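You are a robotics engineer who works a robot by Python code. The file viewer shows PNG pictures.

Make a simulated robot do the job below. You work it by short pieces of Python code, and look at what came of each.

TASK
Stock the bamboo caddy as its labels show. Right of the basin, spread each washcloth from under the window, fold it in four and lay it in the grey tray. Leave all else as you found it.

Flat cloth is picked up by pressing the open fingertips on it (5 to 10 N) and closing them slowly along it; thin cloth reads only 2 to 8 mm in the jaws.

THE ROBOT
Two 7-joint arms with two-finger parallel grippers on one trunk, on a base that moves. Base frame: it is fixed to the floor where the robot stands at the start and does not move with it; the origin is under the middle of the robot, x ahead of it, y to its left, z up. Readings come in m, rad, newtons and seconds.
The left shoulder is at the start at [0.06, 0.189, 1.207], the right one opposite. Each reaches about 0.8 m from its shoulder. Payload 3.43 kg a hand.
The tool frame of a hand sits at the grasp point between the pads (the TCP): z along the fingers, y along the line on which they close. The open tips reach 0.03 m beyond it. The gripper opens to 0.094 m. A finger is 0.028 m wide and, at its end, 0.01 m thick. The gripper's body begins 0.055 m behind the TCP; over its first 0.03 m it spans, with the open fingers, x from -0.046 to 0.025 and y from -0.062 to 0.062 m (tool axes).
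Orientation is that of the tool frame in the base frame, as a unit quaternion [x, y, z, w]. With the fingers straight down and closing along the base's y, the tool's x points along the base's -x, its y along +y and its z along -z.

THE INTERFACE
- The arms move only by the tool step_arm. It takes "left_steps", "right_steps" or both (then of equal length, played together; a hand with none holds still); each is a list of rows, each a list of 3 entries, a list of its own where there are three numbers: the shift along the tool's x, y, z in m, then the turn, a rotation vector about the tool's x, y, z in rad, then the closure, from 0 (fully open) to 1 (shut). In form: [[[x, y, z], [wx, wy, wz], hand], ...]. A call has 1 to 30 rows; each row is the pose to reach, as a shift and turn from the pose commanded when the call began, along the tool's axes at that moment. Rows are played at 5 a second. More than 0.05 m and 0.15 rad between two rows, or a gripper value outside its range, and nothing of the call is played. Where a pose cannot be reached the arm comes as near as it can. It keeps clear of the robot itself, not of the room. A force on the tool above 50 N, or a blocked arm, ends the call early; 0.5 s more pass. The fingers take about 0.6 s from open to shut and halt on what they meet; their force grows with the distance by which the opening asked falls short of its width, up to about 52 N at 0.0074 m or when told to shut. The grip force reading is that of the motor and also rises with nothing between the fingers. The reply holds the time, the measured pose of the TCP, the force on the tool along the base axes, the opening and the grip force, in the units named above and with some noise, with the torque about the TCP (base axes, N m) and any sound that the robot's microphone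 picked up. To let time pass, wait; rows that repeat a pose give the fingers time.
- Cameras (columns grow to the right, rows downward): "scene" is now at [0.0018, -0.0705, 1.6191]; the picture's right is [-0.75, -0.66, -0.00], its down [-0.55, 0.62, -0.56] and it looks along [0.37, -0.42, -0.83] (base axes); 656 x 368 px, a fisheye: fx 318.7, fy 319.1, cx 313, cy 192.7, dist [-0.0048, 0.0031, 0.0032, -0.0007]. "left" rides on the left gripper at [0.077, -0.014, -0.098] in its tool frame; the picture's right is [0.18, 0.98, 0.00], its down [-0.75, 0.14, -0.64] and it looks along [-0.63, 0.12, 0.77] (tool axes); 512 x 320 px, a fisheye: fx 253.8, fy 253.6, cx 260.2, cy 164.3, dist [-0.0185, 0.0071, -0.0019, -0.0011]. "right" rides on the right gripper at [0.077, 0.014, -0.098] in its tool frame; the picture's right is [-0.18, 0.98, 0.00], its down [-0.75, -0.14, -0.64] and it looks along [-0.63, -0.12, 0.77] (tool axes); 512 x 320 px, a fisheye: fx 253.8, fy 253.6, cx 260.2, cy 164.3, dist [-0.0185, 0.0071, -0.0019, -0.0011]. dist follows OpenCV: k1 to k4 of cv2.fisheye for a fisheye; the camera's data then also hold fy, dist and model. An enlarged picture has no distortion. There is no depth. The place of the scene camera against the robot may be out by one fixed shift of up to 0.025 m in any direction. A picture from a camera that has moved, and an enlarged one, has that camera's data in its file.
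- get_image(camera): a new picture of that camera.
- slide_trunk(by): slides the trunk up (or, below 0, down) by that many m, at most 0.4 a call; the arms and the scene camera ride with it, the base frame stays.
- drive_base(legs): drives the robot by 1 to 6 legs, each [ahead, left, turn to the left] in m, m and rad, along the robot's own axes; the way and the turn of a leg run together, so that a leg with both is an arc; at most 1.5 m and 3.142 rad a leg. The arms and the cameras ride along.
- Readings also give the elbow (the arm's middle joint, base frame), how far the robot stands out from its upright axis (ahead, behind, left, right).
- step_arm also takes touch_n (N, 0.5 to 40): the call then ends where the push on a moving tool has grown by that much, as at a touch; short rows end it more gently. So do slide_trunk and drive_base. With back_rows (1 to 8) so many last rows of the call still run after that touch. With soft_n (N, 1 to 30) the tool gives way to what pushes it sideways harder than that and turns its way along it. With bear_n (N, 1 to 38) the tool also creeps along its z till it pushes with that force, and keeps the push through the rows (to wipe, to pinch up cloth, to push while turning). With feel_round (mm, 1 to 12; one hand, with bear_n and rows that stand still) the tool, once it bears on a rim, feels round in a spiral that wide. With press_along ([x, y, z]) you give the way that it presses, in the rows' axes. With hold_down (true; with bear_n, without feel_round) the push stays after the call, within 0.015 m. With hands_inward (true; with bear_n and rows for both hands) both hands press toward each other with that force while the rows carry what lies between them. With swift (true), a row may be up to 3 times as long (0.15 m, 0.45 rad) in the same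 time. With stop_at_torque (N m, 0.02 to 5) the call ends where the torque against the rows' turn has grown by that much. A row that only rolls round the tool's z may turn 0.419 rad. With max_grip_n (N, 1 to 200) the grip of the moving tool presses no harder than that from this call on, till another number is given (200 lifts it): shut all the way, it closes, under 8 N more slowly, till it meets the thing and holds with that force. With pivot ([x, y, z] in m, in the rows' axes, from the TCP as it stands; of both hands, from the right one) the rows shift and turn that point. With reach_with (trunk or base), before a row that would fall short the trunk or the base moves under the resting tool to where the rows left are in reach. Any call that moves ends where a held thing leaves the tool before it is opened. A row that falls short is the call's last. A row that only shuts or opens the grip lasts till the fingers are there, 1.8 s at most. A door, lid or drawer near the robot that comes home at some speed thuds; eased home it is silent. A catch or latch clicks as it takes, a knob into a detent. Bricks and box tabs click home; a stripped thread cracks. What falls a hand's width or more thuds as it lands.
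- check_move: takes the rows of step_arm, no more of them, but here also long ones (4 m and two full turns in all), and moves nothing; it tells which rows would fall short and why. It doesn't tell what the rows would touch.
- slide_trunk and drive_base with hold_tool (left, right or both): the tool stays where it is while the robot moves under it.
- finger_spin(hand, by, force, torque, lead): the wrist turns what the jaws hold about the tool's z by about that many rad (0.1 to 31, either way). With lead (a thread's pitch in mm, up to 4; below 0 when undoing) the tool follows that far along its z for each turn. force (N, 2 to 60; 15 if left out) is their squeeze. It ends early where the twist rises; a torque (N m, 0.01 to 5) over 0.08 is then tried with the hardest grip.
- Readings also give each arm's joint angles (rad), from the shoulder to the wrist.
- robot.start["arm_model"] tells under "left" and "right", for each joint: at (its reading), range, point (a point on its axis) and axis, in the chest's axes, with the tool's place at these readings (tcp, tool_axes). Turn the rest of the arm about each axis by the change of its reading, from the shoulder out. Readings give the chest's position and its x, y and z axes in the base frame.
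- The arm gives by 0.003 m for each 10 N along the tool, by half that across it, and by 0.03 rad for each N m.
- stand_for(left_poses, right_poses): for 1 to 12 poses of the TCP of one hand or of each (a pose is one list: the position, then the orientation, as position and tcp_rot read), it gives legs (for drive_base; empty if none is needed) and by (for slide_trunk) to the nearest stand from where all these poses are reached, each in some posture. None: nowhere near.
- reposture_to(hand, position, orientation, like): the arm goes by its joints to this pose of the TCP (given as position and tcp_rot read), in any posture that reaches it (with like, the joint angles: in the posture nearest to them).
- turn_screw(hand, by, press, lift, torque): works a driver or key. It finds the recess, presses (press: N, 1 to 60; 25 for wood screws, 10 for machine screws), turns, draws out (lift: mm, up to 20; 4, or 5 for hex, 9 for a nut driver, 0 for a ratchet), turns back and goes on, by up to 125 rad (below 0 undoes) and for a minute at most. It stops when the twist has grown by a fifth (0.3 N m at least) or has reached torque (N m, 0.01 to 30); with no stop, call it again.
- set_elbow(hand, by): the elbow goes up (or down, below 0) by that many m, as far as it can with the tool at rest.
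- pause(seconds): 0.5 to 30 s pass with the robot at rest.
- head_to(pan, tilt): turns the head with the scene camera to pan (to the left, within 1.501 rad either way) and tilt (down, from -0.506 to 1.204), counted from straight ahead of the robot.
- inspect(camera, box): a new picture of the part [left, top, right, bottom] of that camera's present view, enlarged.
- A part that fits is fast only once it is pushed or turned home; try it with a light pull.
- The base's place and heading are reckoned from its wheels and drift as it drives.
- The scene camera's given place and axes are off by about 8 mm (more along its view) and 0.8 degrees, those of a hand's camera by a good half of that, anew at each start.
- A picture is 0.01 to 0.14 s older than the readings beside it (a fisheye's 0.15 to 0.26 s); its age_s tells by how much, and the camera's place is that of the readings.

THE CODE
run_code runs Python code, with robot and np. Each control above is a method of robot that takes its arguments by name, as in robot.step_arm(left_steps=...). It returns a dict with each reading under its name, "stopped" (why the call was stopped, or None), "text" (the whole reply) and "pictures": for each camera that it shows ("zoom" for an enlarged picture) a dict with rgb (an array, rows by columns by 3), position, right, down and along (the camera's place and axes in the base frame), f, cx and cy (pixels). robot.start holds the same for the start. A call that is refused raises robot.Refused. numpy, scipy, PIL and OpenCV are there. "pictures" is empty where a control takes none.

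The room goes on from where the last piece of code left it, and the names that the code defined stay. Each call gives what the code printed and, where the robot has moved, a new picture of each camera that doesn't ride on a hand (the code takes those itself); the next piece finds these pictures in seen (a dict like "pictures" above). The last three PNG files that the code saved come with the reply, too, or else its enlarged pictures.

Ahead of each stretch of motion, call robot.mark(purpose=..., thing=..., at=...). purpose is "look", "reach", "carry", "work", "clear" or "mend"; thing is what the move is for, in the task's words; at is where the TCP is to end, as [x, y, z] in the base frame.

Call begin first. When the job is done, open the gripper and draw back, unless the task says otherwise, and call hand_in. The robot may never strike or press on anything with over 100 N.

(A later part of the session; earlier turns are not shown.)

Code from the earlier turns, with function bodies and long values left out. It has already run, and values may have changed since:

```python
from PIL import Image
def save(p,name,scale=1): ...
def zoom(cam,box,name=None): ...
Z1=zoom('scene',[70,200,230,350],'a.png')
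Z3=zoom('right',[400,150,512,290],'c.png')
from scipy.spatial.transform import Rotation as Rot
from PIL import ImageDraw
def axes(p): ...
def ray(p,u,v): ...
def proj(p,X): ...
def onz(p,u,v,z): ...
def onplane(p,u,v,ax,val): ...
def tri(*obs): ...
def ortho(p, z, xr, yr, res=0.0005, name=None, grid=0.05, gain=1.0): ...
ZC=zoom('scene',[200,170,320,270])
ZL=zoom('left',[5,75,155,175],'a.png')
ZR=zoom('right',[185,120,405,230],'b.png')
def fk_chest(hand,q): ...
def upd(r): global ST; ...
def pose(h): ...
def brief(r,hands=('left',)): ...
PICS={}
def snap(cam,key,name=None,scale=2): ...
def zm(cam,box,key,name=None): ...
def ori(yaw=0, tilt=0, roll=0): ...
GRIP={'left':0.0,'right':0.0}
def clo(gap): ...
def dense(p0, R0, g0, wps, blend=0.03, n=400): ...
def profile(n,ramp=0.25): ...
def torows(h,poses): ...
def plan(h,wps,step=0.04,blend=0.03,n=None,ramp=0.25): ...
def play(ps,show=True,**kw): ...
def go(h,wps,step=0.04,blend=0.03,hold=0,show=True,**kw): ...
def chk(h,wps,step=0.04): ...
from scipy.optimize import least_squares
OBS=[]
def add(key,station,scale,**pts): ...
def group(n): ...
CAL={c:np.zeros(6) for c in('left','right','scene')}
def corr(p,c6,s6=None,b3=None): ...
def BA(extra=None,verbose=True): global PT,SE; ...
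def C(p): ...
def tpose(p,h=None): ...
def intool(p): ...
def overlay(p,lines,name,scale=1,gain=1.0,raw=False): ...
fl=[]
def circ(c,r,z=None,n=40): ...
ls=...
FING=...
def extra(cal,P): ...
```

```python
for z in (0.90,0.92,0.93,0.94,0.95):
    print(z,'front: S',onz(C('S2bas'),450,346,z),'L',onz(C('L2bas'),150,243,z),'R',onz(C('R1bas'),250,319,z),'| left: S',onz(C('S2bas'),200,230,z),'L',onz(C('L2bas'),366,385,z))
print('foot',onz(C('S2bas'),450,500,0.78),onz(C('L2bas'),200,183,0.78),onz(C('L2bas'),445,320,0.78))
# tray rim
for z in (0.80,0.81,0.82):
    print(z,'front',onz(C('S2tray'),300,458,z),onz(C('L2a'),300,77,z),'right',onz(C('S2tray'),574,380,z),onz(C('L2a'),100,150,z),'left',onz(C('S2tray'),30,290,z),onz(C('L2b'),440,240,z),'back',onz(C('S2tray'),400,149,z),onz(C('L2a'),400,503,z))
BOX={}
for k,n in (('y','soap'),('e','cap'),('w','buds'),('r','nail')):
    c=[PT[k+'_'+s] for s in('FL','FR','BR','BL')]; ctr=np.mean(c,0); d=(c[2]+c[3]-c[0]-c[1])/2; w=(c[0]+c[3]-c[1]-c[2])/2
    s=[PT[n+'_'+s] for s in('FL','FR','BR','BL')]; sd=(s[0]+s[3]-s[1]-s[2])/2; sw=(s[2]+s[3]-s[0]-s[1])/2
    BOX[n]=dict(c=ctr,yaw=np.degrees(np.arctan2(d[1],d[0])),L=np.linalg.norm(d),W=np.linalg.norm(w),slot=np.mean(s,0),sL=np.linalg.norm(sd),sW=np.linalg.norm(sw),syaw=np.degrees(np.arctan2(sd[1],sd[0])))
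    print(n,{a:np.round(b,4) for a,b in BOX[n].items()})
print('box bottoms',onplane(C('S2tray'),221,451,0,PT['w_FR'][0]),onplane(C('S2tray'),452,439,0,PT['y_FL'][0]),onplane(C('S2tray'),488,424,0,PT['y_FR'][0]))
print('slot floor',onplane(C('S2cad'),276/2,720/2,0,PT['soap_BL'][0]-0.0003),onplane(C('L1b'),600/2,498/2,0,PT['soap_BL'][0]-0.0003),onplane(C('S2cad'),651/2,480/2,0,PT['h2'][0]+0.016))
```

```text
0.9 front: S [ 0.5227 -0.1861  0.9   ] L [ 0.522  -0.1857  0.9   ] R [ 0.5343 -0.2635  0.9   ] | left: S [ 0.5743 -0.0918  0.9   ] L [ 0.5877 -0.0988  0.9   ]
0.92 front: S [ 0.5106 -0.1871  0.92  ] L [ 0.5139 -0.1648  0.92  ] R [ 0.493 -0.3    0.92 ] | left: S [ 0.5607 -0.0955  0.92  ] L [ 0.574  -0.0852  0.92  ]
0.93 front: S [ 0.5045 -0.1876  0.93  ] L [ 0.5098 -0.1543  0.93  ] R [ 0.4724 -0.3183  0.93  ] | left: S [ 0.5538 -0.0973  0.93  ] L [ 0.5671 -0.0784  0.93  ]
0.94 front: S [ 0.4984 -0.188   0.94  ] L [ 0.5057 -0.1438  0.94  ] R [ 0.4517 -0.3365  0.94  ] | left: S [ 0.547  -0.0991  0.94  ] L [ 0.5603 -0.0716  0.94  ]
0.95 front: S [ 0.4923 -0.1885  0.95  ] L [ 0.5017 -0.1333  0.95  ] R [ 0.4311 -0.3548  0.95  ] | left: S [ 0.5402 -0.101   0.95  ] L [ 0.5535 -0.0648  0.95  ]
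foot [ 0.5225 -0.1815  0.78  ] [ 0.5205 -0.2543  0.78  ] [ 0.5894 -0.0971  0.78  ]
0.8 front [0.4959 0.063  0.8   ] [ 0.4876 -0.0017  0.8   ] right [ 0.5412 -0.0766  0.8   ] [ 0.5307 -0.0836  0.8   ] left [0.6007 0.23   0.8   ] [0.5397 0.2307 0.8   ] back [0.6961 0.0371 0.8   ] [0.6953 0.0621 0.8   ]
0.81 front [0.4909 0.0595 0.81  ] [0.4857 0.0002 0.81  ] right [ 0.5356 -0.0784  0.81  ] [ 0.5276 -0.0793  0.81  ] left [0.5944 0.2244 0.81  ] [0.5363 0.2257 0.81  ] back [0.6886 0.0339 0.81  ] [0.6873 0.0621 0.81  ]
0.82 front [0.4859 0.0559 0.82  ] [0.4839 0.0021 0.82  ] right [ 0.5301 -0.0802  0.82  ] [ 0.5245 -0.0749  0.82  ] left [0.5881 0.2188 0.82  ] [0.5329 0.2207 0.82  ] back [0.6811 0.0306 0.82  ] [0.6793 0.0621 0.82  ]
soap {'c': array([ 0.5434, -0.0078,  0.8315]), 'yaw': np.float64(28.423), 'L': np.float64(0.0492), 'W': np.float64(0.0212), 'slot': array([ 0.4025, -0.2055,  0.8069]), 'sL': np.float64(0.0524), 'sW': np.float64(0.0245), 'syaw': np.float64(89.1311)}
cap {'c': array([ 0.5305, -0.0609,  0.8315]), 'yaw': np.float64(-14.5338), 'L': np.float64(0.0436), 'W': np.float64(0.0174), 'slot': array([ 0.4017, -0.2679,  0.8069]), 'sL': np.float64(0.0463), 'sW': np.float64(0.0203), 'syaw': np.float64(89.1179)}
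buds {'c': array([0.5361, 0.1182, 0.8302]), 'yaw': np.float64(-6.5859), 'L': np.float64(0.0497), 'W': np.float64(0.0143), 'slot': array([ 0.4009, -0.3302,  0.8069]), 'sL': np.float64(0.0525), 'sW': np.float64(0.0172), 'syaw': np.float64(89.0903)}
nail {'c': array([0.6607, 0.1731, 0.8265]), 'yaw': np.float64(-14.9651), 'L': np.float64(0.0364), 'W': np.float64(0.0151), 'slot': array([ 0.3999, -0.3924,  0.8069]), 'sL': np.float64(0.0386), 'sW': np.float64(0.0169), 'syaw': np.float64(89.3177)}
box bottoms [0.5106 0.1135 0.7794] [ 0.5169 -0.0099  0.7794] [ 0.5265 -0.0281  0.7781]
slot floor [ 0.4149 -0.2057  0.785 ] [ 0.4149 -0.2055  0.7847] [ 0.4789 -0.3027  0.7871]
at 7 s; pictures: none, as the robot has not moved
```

```python
def boxlines(lo,hi,col,t=np.zeros(3),R=Rot.identity()):
    x0,y0,z0=lo;x1,y1,z1=hi
    a=np.array([[x0,y0,z0],[x1,y0,z0],[x1,y1,z0],[x0,y1,z0],[x0,y0,z0]]); b=a.copy(); b[:,2]=z1
    Ls=[a,b]+[np.array([a[i],b[i]]) for i in range(4)]
    return [(t+R.apply(L),col) for L in Ls]
p=zm('scene',[140,120,225,205],'S2hand'); t,R=pose('left')
ls=boxlines([-0.046,-0.062,-0.085],[0.025,0.062,-0.055],'yellow',t,R)+boxlines([-0.014,-0.057,-0.03],[0.014,-0.047,0.03],'cyan',t,R)
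overlay(p,ls,'a.png',1.5,1.3)
p=zm('scene',[420,200,510,290],'S2rhand'); t,R=pose('right')
ls=boxlines([-0.046,-0.062,-0.085],[0.025,0.062,-0.055],'yellow',t,R)+boxlines([-0.014,0.047,-0.03],[0.014,0.057,0.03],'cyan',t,R)
overlay(p,ls,'b.png',1.5,1.3)
print(onz(C('S2tray'),300,487,0.777),[onplane(C('S2tray'),300,v,0,0.4885) for v in (458,462,487)])
```

```text
[0.4902 0.0683 0.777 ] [array([0.4885, 0.0578, 0.8148]), array([0.4885, 0.059 , 0.8102]), array([0.4885, 0.0671, 0.7805])]
at 7 s; pictures: a.png, b.png
```

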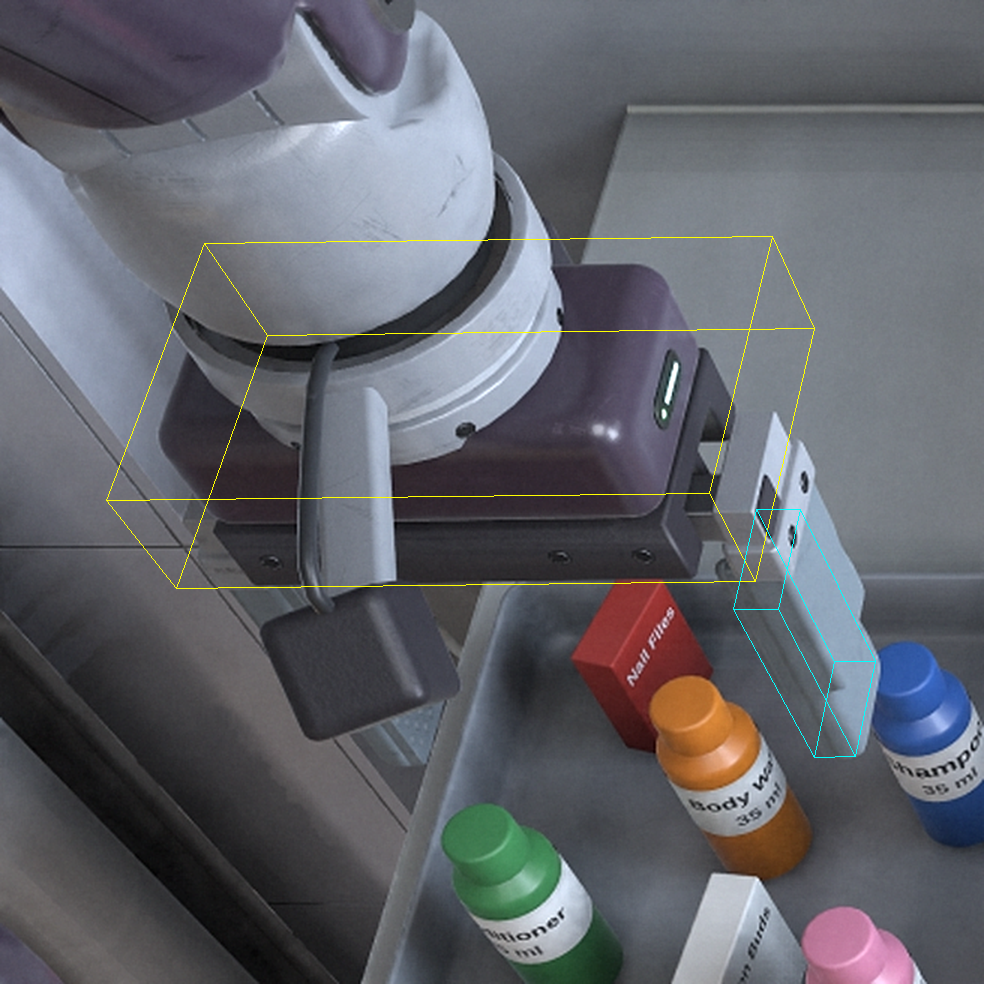

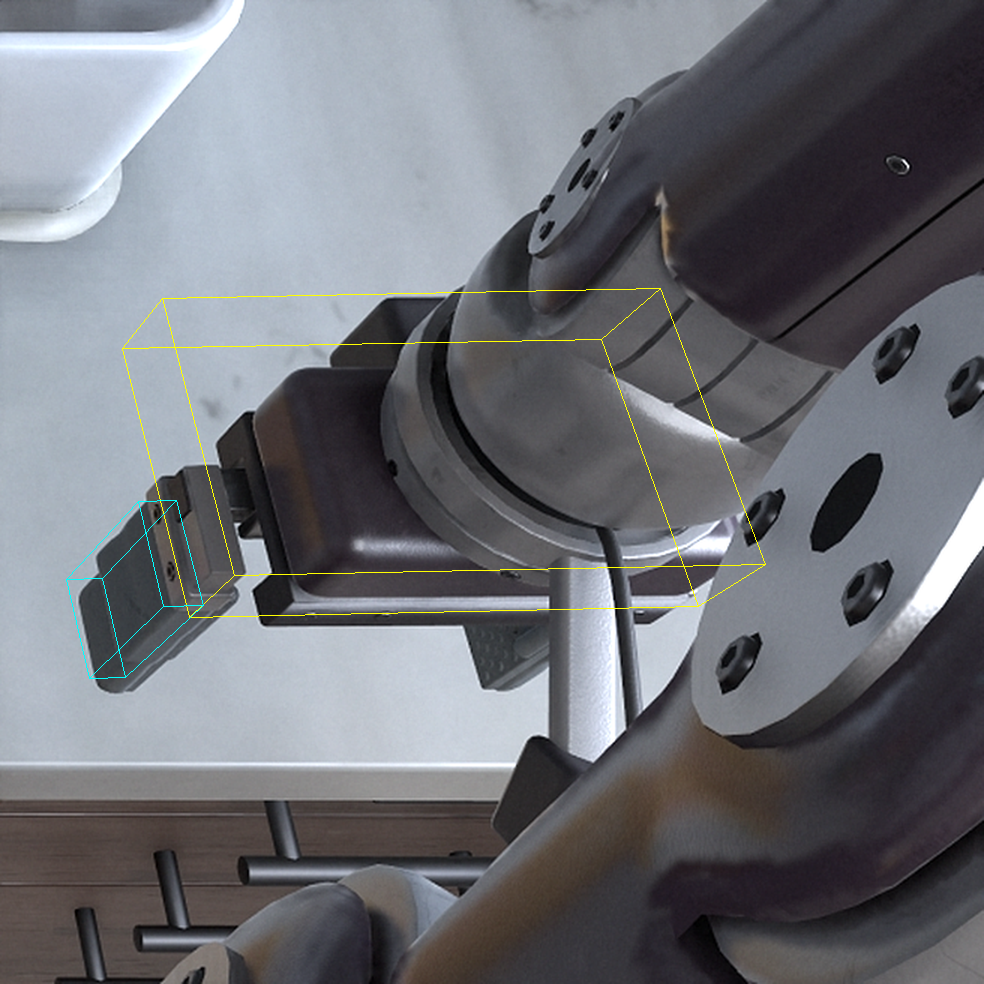

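```python
def CT(p):  # corrected camera
    return C(p)
def zat(cam,X,half,key,name=None):
    # enlarged picture round a 3D point
    p=snap(cam,'_tmp'); u,v=proj(C(p),np.array(X)); H,W=p['rgb'].shape[:2]
    u=min(max(u,half),W-half); v=min(max(v,half),H-half)
    return zm(cam,[round(u-half),round(v-half),round(u+half),round(v+half)],key,name)
def bottle_lines(c,ztop,col='yellow'):
    return [(circ(c,0.0098,ztop),col),(circ(c,0.0145,ztop-0.0185),'cyan'),(circ(c,0.0145,ztop-0.0795),'white')]
c=PT['t_pink']; T=[c[0],c[1],0.902]
robot.mark(purpose='reach',thing='hand cream bottle',at=[c[0],c[1],0.843])
go('left',[(T,ori(),clo(0.046))],hold=1)
zat('left',[c[0],c[1],0.84],55,'h')
overlay('h',bottle_lines(c,c[2]),'a.png',1.5,1.3)
snap('left','_','b.png');
```

```text
t=8.3 stopped=None
 left: p=[0.5207 0.0675 0.9025] q=[0.003 1.    0.003 0.   ] F=[-0.3, -0.4, -0.1] M=[0.05, -0.05, -0.01] gap=0.046 gf=0.1
  | left joints allow a turn about the tool's z of: [2.793, -3.142]
at 8 s; pictures: scene, a.png, b.png
```

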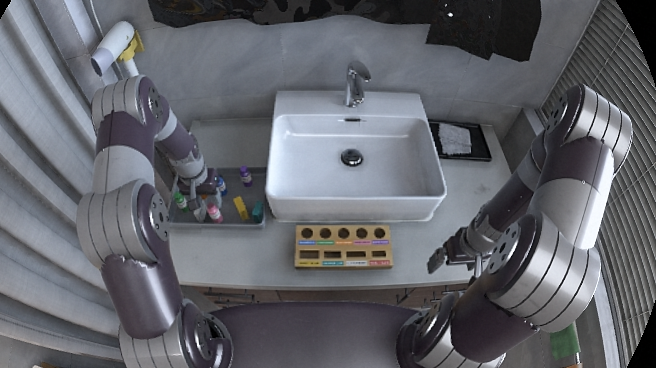

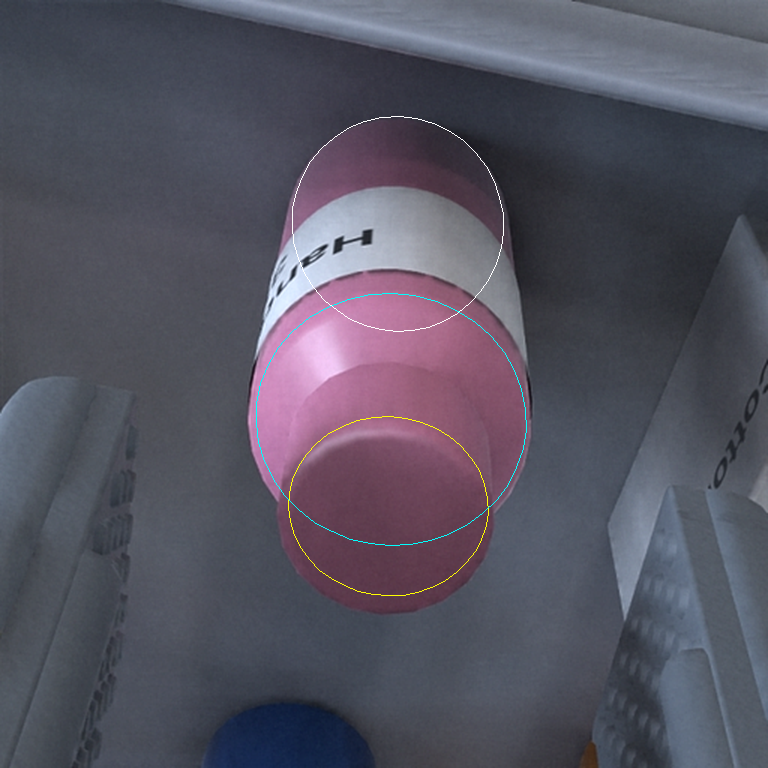

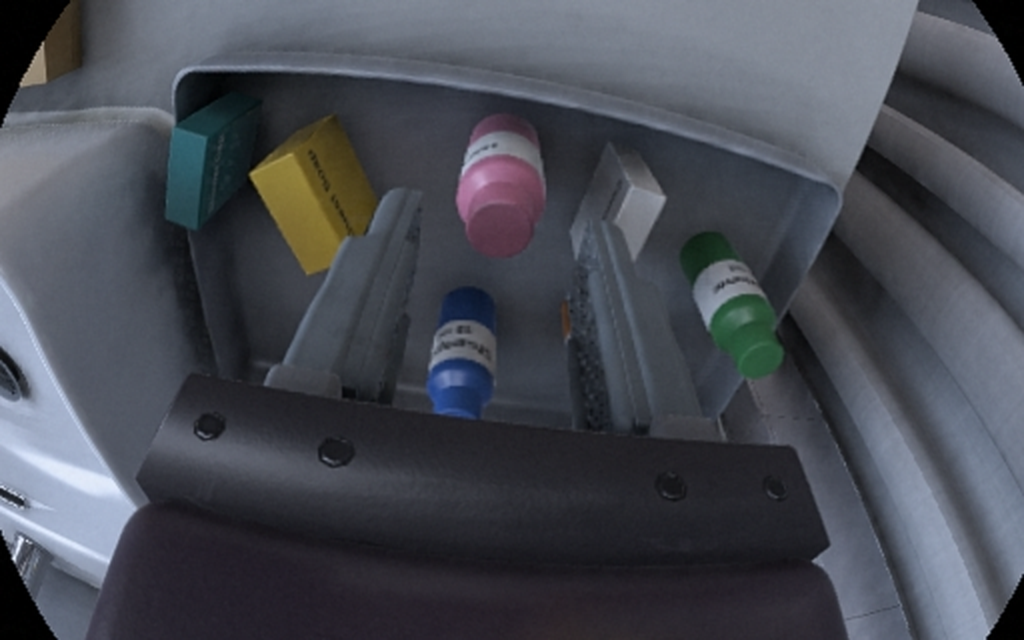

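```python
PICS['L3a']=PICS['h']; add('L3a','L3',1.5,t_pink=(386,521))
PICS['L3']=PICS['_']; add('L3','L3',2,t_green=(760,360),y_FR=(250,174),y_BR=(308,275),e_BL=(194,229),e_BR=(166,216),w_FL=(666,198))
BA(extra,False); print(CAL); 
for n in('t_pink','t_green','h3','b_FL'): print(n,PT[n])
c=PT['t_pink']; G=[c[0],c[1],0.843]
robot.mark(purpose='reach',thing='hand cream bottle',at=G)
ps=plan('left',[(G,ori())],step=0.02); ps+=[(np.array(G),ori(),clo(0.036)),(np.array(G),ori(),1.0)]
r=play({'left':ps},max_grip_n=12)
zat('left',[c[0],c[1],0.82],60,'h'); overlay('h',bottle_lines(c,c[2]),'a.png',1.5,1.3)
```

```text
{'left': array([ 0.0045,  0.0018,  0.0034,  0.0009,  0.0122, -0.001 ]), 'right': array([-0.0001, -0.0048, -0.0018,  0.0057, -0.0077,  0.0064]), 'scene': array([ 0.0046,  0.0026,  0.017 , -0.0063, -0.0035,  0.0096])}
t_pink [0.5217 0.0679 0.8614]
t_green [0.558  0.1812 0.8614]
h3 [ 0.4624 -0.3499  0.8075]
b_FL [ 0.3693 -0.168   0.7782]
t=10.7 stopped=None
 left: p=[0.5223 0.0678 0.8429] q=[-0.002  1.    -0.002  0.001] F=[-0.1, 0.0, 0.1] M=[0.02, -0.03, 0.01] gap=0.0296 gf=7.3
  | left joints allow a turn about the tool's z of: [2.793, -3.142]
at 11 s; pictures: scene, a.png
```

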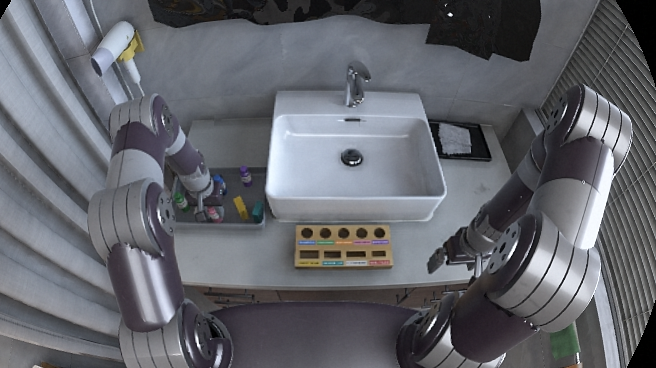

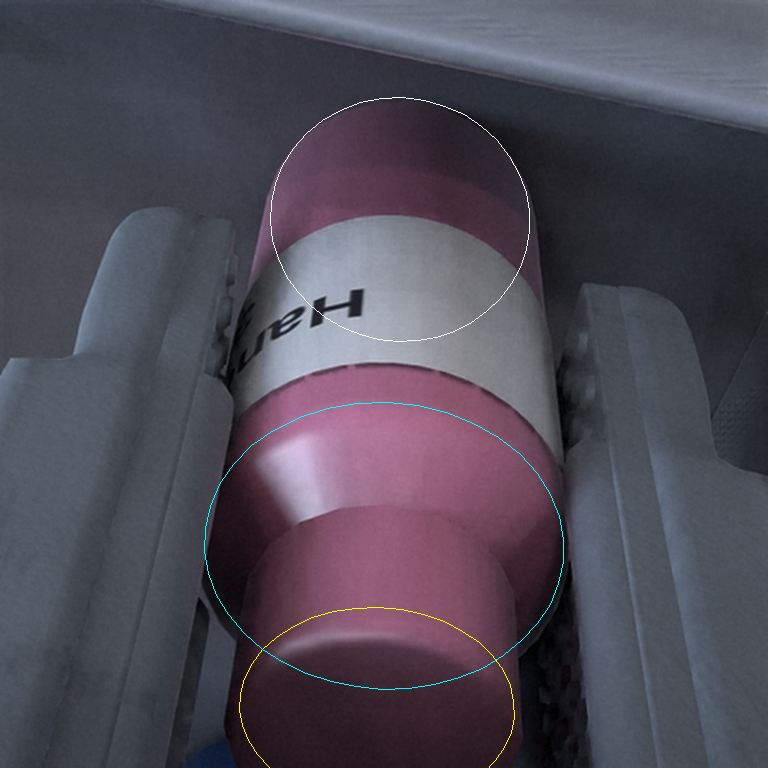

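```python
h=PT['h3']; p0,_=pose('left')
wps=[([p0[0],p0[1],0.95],ori()),([0.455,-0.09,0.95],ori()),([h[0],h[1],0.93],ori()),([h[0],h[1],0.879],ori())]
chk('left',wps)
robot.mark(purpose='carry',thing='hand cream bottle',at=[h[0],h[1],0.848])
go('left',wps,hold=2,blend=0.04)
def holes_lines(col='lime'):
    ls=[(circ(PT['h%d'%i],0.01615),col) for i in range(5)]
    for n in('soap','cap','buds','nail','cad'): ls.append(([PT[n+'_'+s] for s in('FL','FR','BR','BL','FL')],col))
    return ls
t,R=pose('left'); b=t+R.apply([0,0,0.062])
zat('left',h,55,'pl'); zat('right',h,40,'pr'); zat('scene',h,55,'ps')
for k,n in(('pl','a.png'),('pr','b.png'),('ps','c.png')): overlay(k,holes_lines()+[(circ(b,0.015),'white')],n,1.5,1.3)
```

```text
16 rows: every row is in reach
t=15.3 stopped=None
 left: p=[ 0.4626 -0.3497  0.8792] q=[-0.002  1.     0.001  0.   ] F=[-0.3, -0.2, -0.3] M=[0.03, -0.04, 0.0] gap=0.0293 gf=6.8
  | left joints allow a turn about the tool's z of: [3.665, -2.269]
at 15 s; pictures: scene, a.png, b.png, c.png
```

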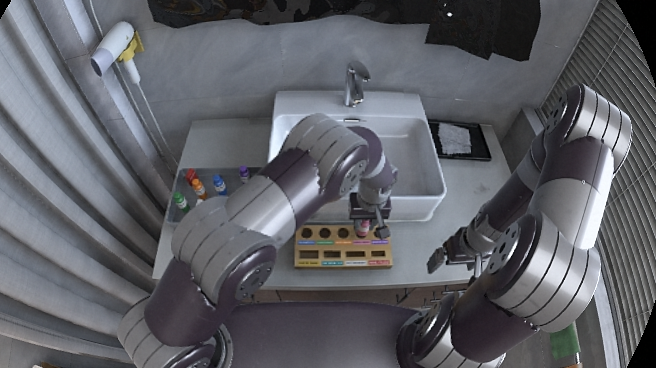

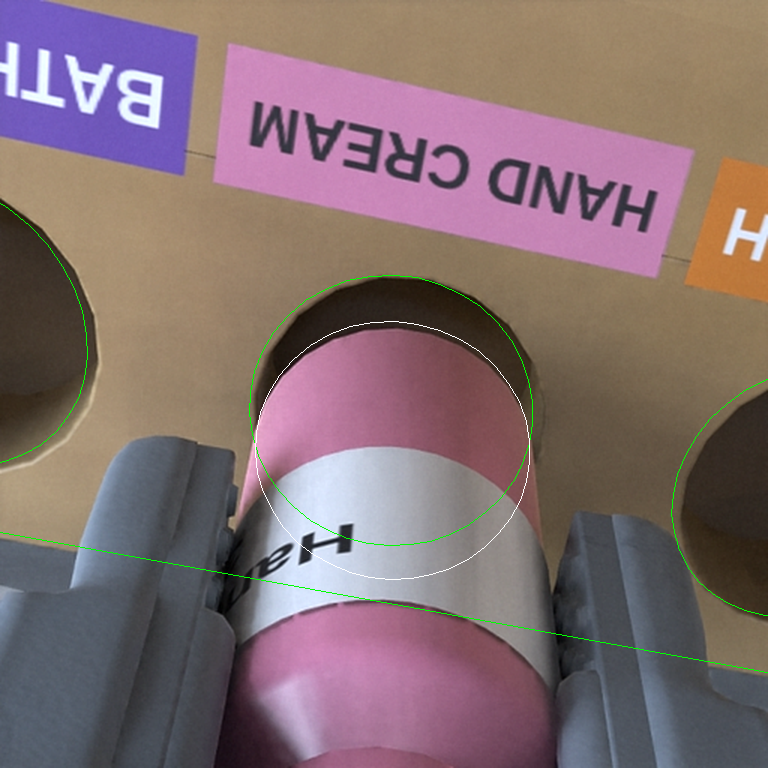

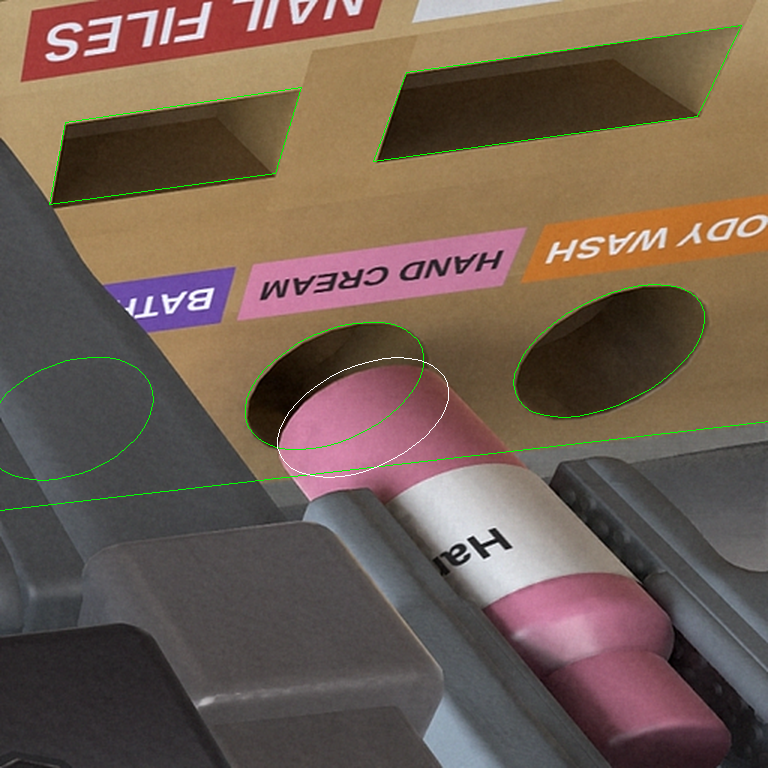

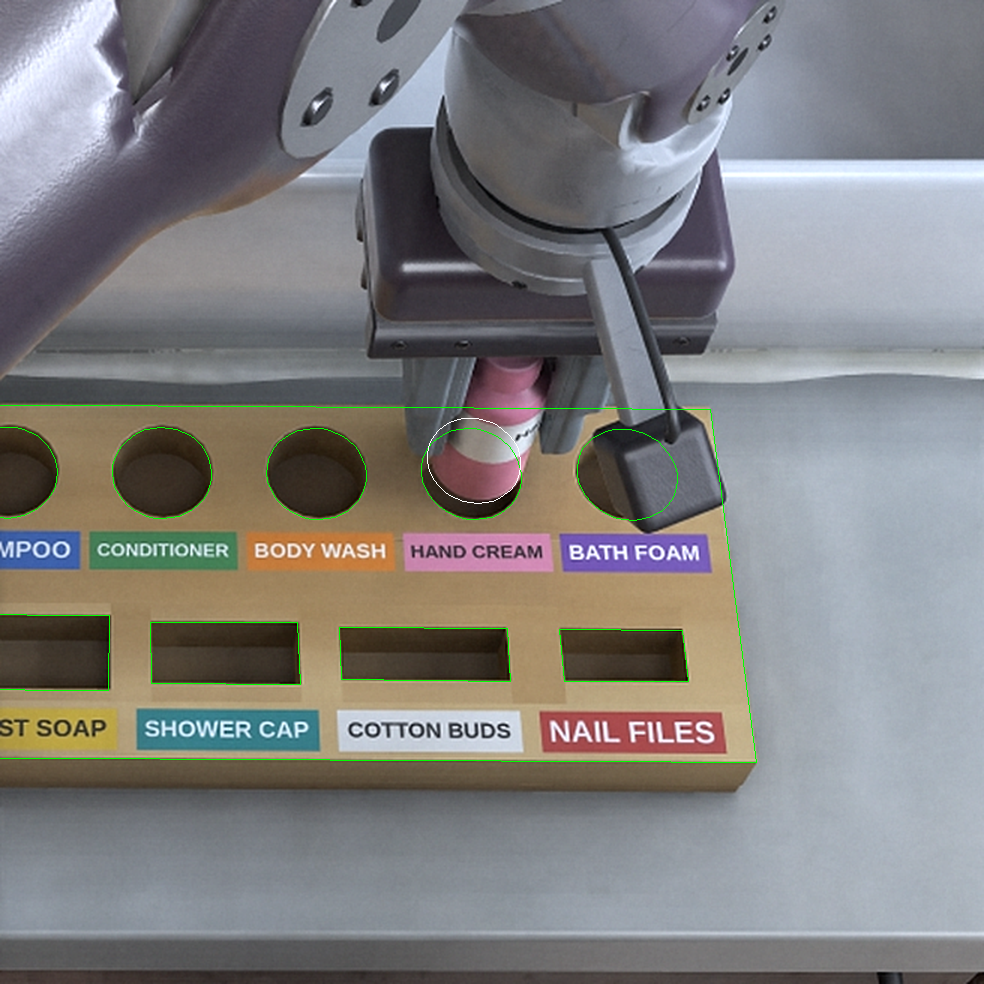

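```python
def lower(xy,zend,R=None,h='left',touch=4,first=0.003,step=0.005):
    p0,R0=pose(h); R=R or R0; g=GRIP[h]
    ps=[(np.array([xy[0],xy[1],p0[2]-first]),R,g)]
    n=int(np.ceil((p0[2]-first-zend)/step))
    ps+=[(np.array([xy[0],xy[1],z]),R,g) for z in np.linspace(p0[2]-first,zend,n+1)[1:]]
    return play({h:ps},touch_n=touch)
r=lower([h[0],h[1]+0.0009],0.844,ori())
zat('right',h,40,'pr','a.png'); zat('scene',h,55,'ps','b.png');
```

```text
t=17.6 stopped=stopped in row 8 (left hand): the force on the tool changed by as much as was asked; the commanded pose now lies on the row's line, as far along as the tool got
 left: p=[ 0.4618 -0.349   0.8473] q=[ 0.003  1.     0.002 -0.001] F=[-0.5, -0.9, -0.1] M=[-0.08, -0.01, 0.01] gap=0.0293 gf=6.6
  | left joints allow a turn about the tool's z of: [3.665, -2.269] | stopped in row 8 (left hand): the force on the tool changed by as much as was asked; the commanded pose now lies on the row's line, as far along as the tool got
at 18 s; pictures: scene, a.png, b.png
```

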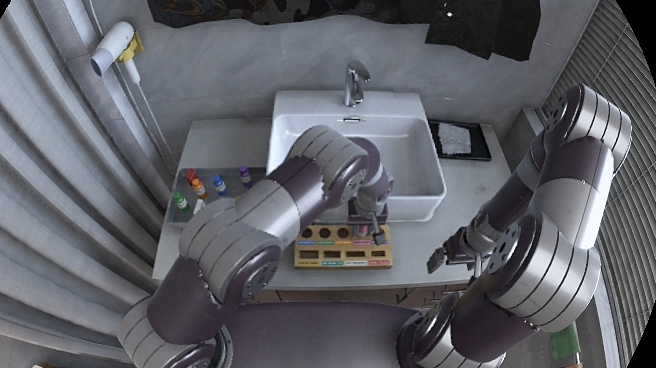

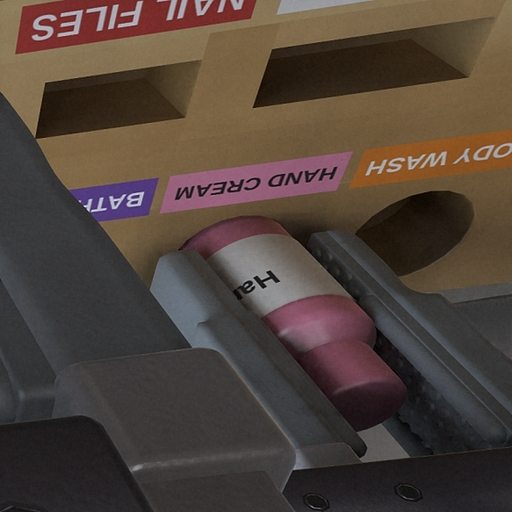

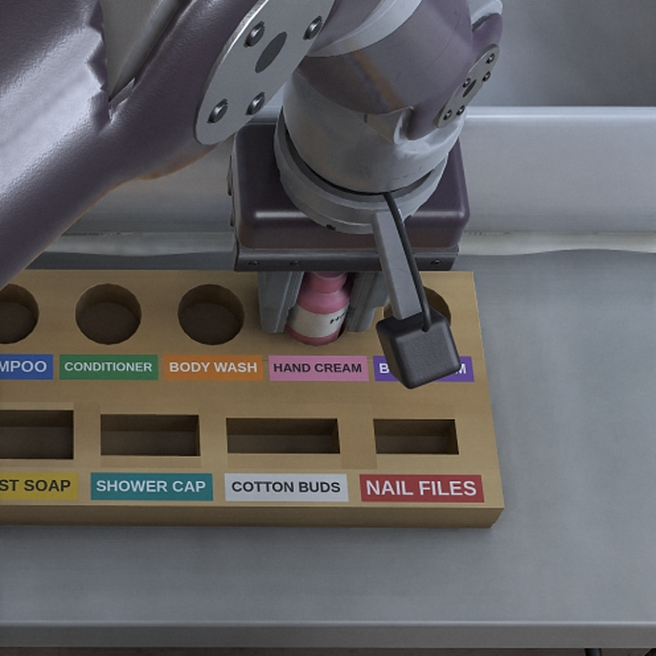

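```python
q=intool('F1')
for uv in ((744,205),(640,200),(600,215),(485,360),(372,370),(300,440),(240,525),(175,580),(0,755)): print(uv,onplane(q,uv[0]/2,uv[1]/2,0,0.0125))
q=intool('F2')
for uv in ((283,138),(400,185),(470,330),(490,365),(572,392),(630,470),(672,570),(880,905)): print(uv,onplane(q,uv[0]/2,uv[1]/2,0,0.0125))
t,R=pose('left')
overlay('ps',holes_lines()+[(circ(PT['h2'],0.015,z),'white') for z in (0.8075,0.847)]+[(circ(PT['h2'],0.01,0.867),'white')],'a.png',1.5,1.3)
```

```text
(744, 205) [ 0.0125 -0.0478  0.0326]
(640, 200) [ 0.0125 -0.0546  0.0304]
(600, 215) [ 0.0125 -0.0563  0.0269]
(485, 360) [ 0.0125 -0.0558  0.0048]
(372, 370) [ 0.0125 -0.061   0.0015]
(300, 440) [ 0.0125 -0.0613 -0.007 ]
(240, 525) [ 0.0125 -0.0604 -0.0157]
(175, 580) [ 0.0125 -0.061  -0.0211]
(0, 755) [ 0.0125 -0.0614 -0.0351]
(283, 138) [0.0125 0.0482 0.033 ]
(400, 185) [0.0125 0.0566 0.0284]
(470, 330) [0.0125 0.0556 0.0084]
(490, 365) [0.0125 0.0556 0.0043]
(572, 392) [0.0125 0.061  0.0026]
(630, 470) [ 0.0125  0.0618 -0.0056]
(672, 570) [ 0.0125  0.0604 -0.0154]
(880, 905) [ 0.0125  0.0608 -0.04  ]
at 18 s; pictures: a.png
```

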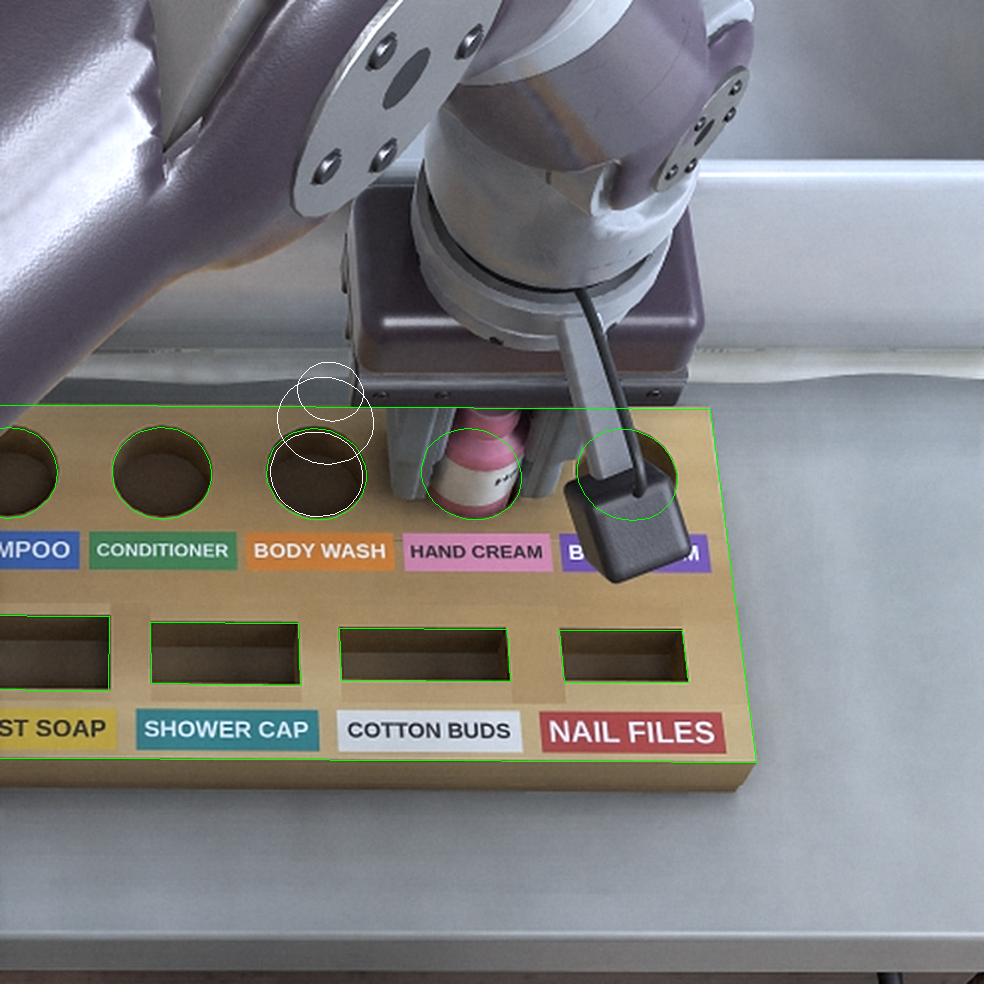

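```python
def release_and_go(gap,zup,wps,thing,nxt,h='left',at=None,hold=1):
    p0,R0=pose(h)
    robot.mark(purpose='clear',thing=thing,at=[float(p0[0]),float(p0[1]),zup])
    ps=[(p0,R0,clo(gap))]*2
    GRIP[h]=clo(gap)
    ps+=plan(h,[([p0[0],p0[1],zup],R0,clo(gap))],step=0.03)
    play({h:ps},show=False)
    robot.mark(purpose='reach',thing=nxt,at=[float(x) for x in (at if at is not None else wps[-1][0])])
    return go(h,wps,hold=hold,blend=0.04)
c=PT['t_purple']; p0,_=pose('left')
wps=[([p0[0]+0.01,p0[1]+0.03,0.97],ori(),clo(0.046)),([c[0],c[1],0.97],ori()),([c[0],c[1],0.905],ori())]
release_and_go(0.038,0.91,wps,'hand cream bottle','bath foam bottle',at=[c[0],c[1],0.843])
def bottle_lines(c,ztop,col='yellow'):
    return [(circ(c,0.0102,ztop),col),(circ(c,0.015,ztop-0.02),'cyan'),(circ(c,0.015,ztop-0.081),'white')]
zat('left',[c[0],c[1],0.84],55,'h'); overlay('h',bottle_lines(c,0.8625),'a.png',1.5,1.3)
zat('right',PT['h3'],55,'pr','b.png');
```

```text
t=22.8 stopped=None
 left: p=[ 0.6479 -0.0118  0.9032] q=[-0.001  1.    -0.002  0.   ] F=[-0.4, 0.0, -0.1] M=[0.01, -0.06, 0.0] gap=0.0464 gf=0.1
  | left joints allow a turn about the tool's z of: [2.967, -2.967]
at 23 s; pictures: scene, a.png, b.png
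```

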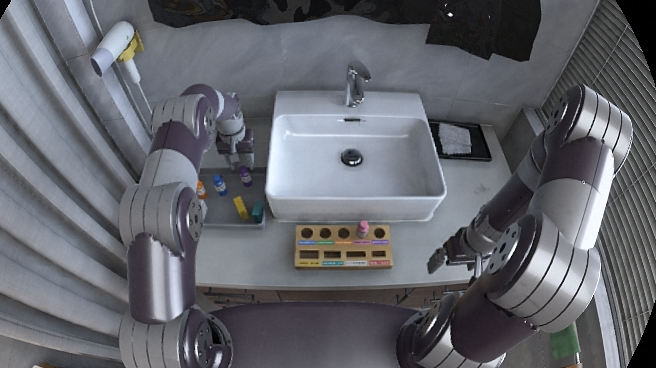

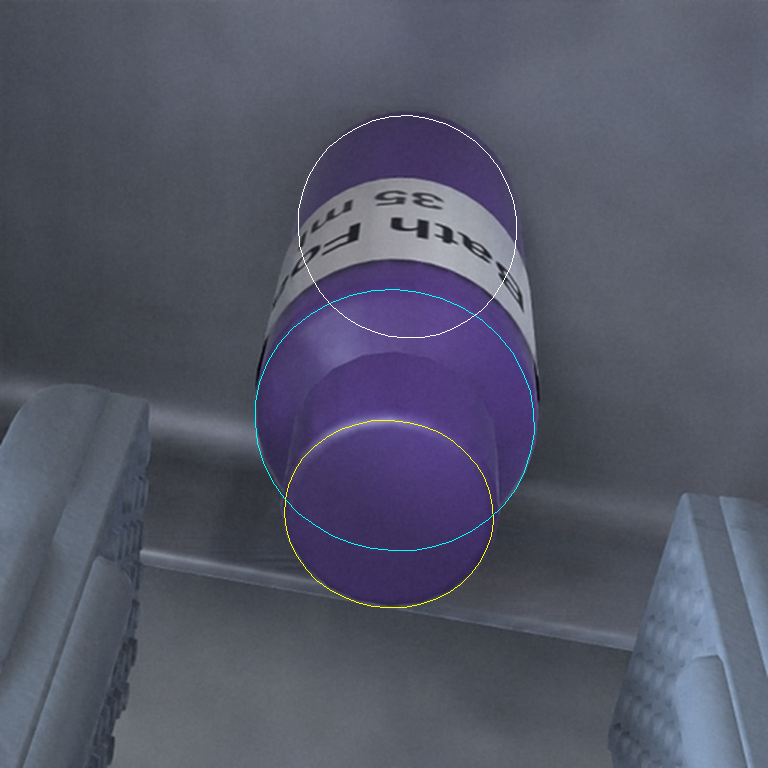

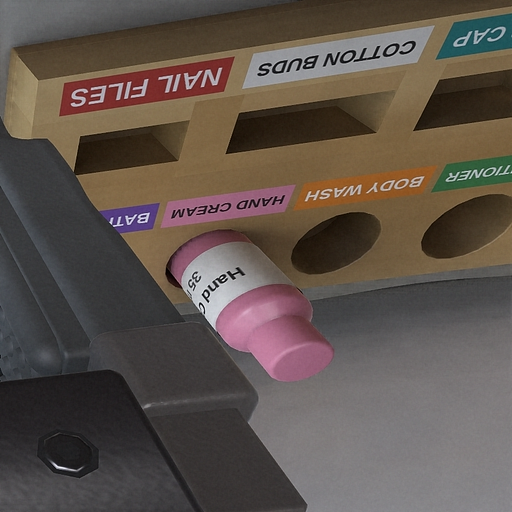

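```python
def grasp(G,R,thing,near,force,h='left'):
    robot.mark(purpose='reach',thing=thing,at=[float(x) for x in G])
    ps=plan(h,[(G,R)],step=0.02); ps+=[(np.array(G),R,clo(near)),(np.array(G),R,1.0)]
    return play({h:ps},max_grip_n=force)
def bottle_to(c,hn,thing,zc=0.99,via=None,off=(0,0.0009)):
    r=grasp([c[0],c[1],0.843],ori(),thing,0.038,12)
    assert 0.027<r['left_finger_gap']<0.032
    hh=PT[hn]+[off[0],off[1],0]; p0,_=pose('left')
    wps=[([p0[0],p0[1],zc],ori())]+([(via,ori())] if via else [])+[([hh[0],hh[1],zc-0.01],ori()),([hh[0],hh[1],0.876],ori())]
    robot.mark(purpose='carry',thing=thing,at=[float(hh[0]),float(hh[1]),0.847])
    go('left',wps,hold=2,blend=0.04)
    t,R=pose('left'); b=t+R.apply([0,0,0.0615])
    zat('left',hh,55,'pl'); zat('right',hh,40,'pr'); zat('scene',hh,55,'ps')
    for k,n in(('pl','a.png'),('pr','b.png'),('ps','c.png')): overlay(k,holes_lines()+[(circ(b,0.015),'white')],n,1.5 if k=='pl' else 1.2,1.3)
bottle_to(PT['t_purple']+[0,0.0003,0],'h4','bath foam bottle',zc=0.995)
```

```text
t=25.3 stopped=None
 left: p=[ 0.6483 -0.0136  0.8428] q=[-0.002  1.    -0.001  0.   ] F=[0.3, -0.2, 0.5] M=[0.03, 0.03, 0.0] gap=0.03 gf=9.4
  | left joints allow a turn about the tool's z of: [2.967, -2.967]
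t=29.5 stopped=None
 left: p=[ 0.4604 -0.3987  0.8756] q=[0.002 1.    0.    0.   ] F=[-0.2, -0.2, -0.8] M=[0.03, -0.04, -0.01] gap=0.03 gf=8.5
  | left joints allow a turn about the tool's z of: [3.84, -2.094]
at 30 s; pictures: scene, a.png, b.png, c.png
```

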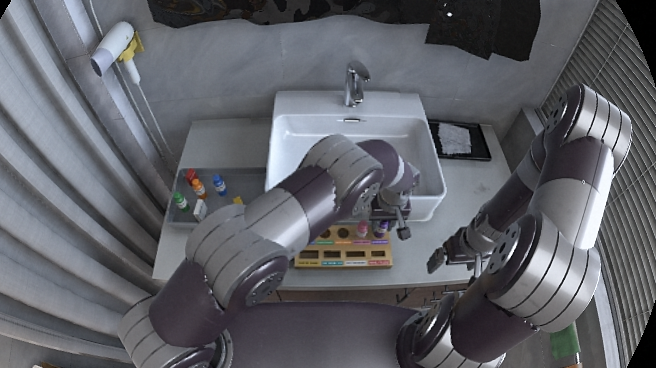

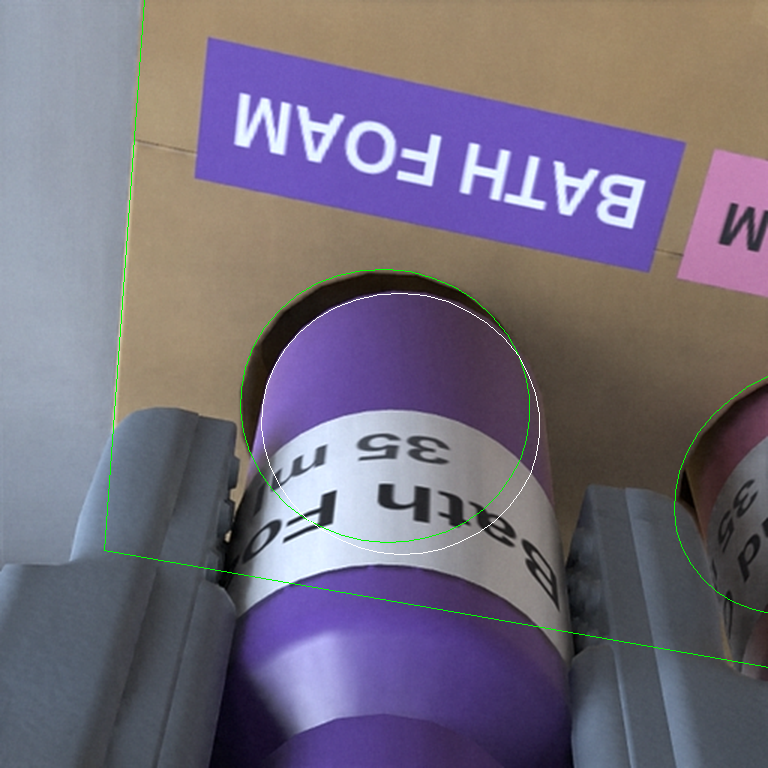

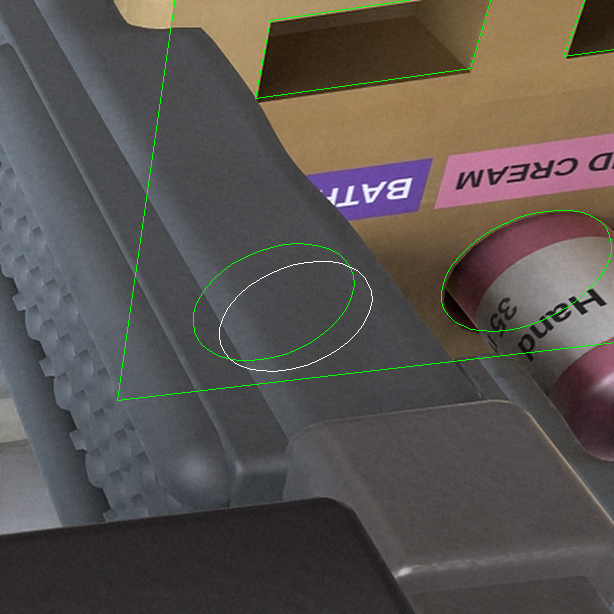

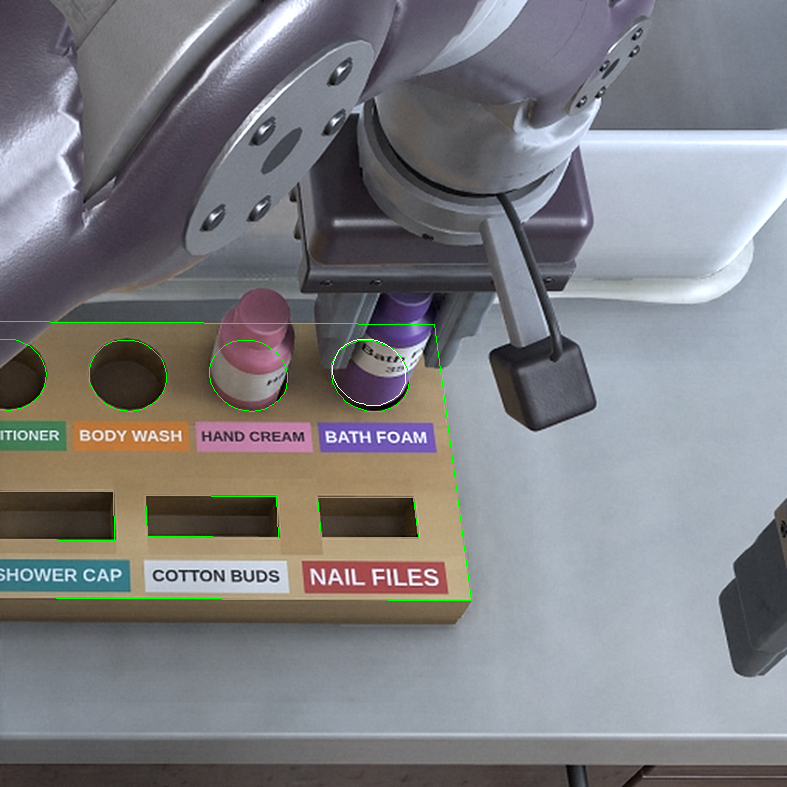

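```python
h=PT['h4']; print(h)
r=lower([h[0]-0.0003,h[1]+0.0002],0.844,ori(),first=0.002)
zat('left',h,55,'pl','a.png'); zat('scene',h,55,'ps','b.png');
```

```text
[ 0.4618 -0.4003  0.8075]
t=31.7 stopped=stopped in row 7 (left hand): the force on the tool changed by as much as was asked; the commanded pose now lies on the row's line, as far along as the tool got
 left: p=[ 0.461  -0.3998  0.8467] q=[0.002 1.    0.    0.   ] F=[-0.3, -0.4, -0.5] M=[0.05, -0.06, 0.0] gap=0.03 gf=9.0
  | left joints allow a turn about the tool's z of: [3.84, -2.094] | stopped in row 7 (left hand): the force on the tool changed by as much as was asked; the commanded pose now lies on the row's line, as far along as the tool got
at 32 s; pictures: scene, a.png, b.png
```

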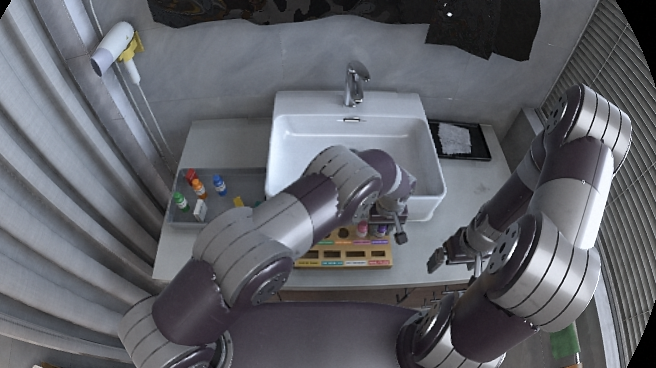

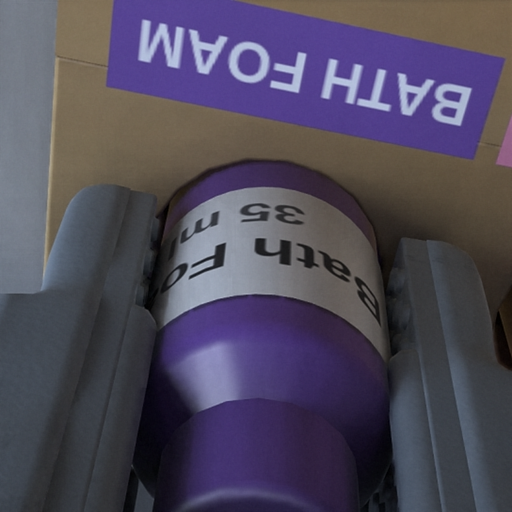

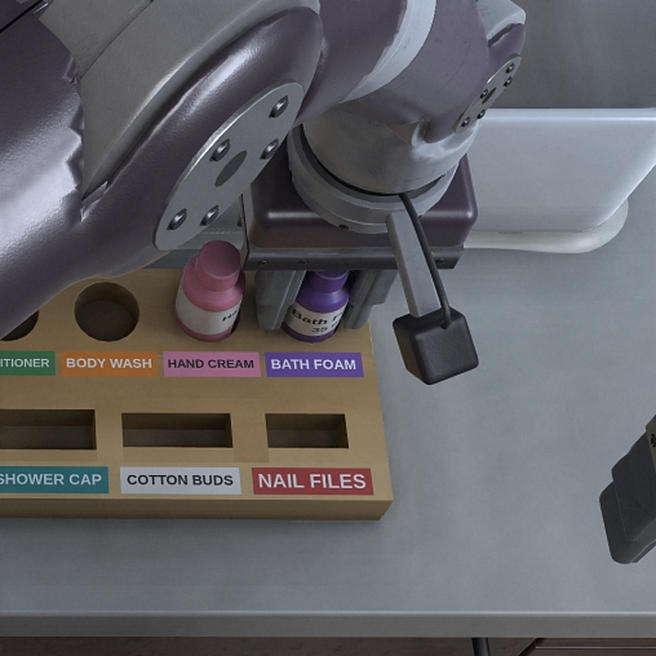

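```python
def to_bottle(k,thing,nxt):
    c=PT['t_'+k]; p0,_=pose('left')
    wps=[([p0[0]+0.005,p0[1]+0.03,0.965],ori(),clo(0.046)),([c[0],c[1],0.965],ori()),([c[0],c[1],0.904],ori())]
    release_and_go(0.038,0.91,wps,thing,nxt,at=[c[0],c[1],0.843])
    zat('left',[c[0],c[1],0.84],55,'h'); overlay('h',bottle_lines(c,0.8625),'a.png',1.5,1.3)
to_bottle('orange','bath foam bottle','body wash bottle')
```

```text
t=37.8 stopped=None
 left: p=[0.6014 0.1292 0.905 ] q=[-0.003  1.     0.001  0.   ] F=[-0.2, -0.3, -0.2] M=[0.03, -0.04, 0.01] gap=0.0464 gf=0.1
  | left joints allow a turn about the tool's z of: [2.618, -3.316]
at 38 s; pictures: scene, a.png
```

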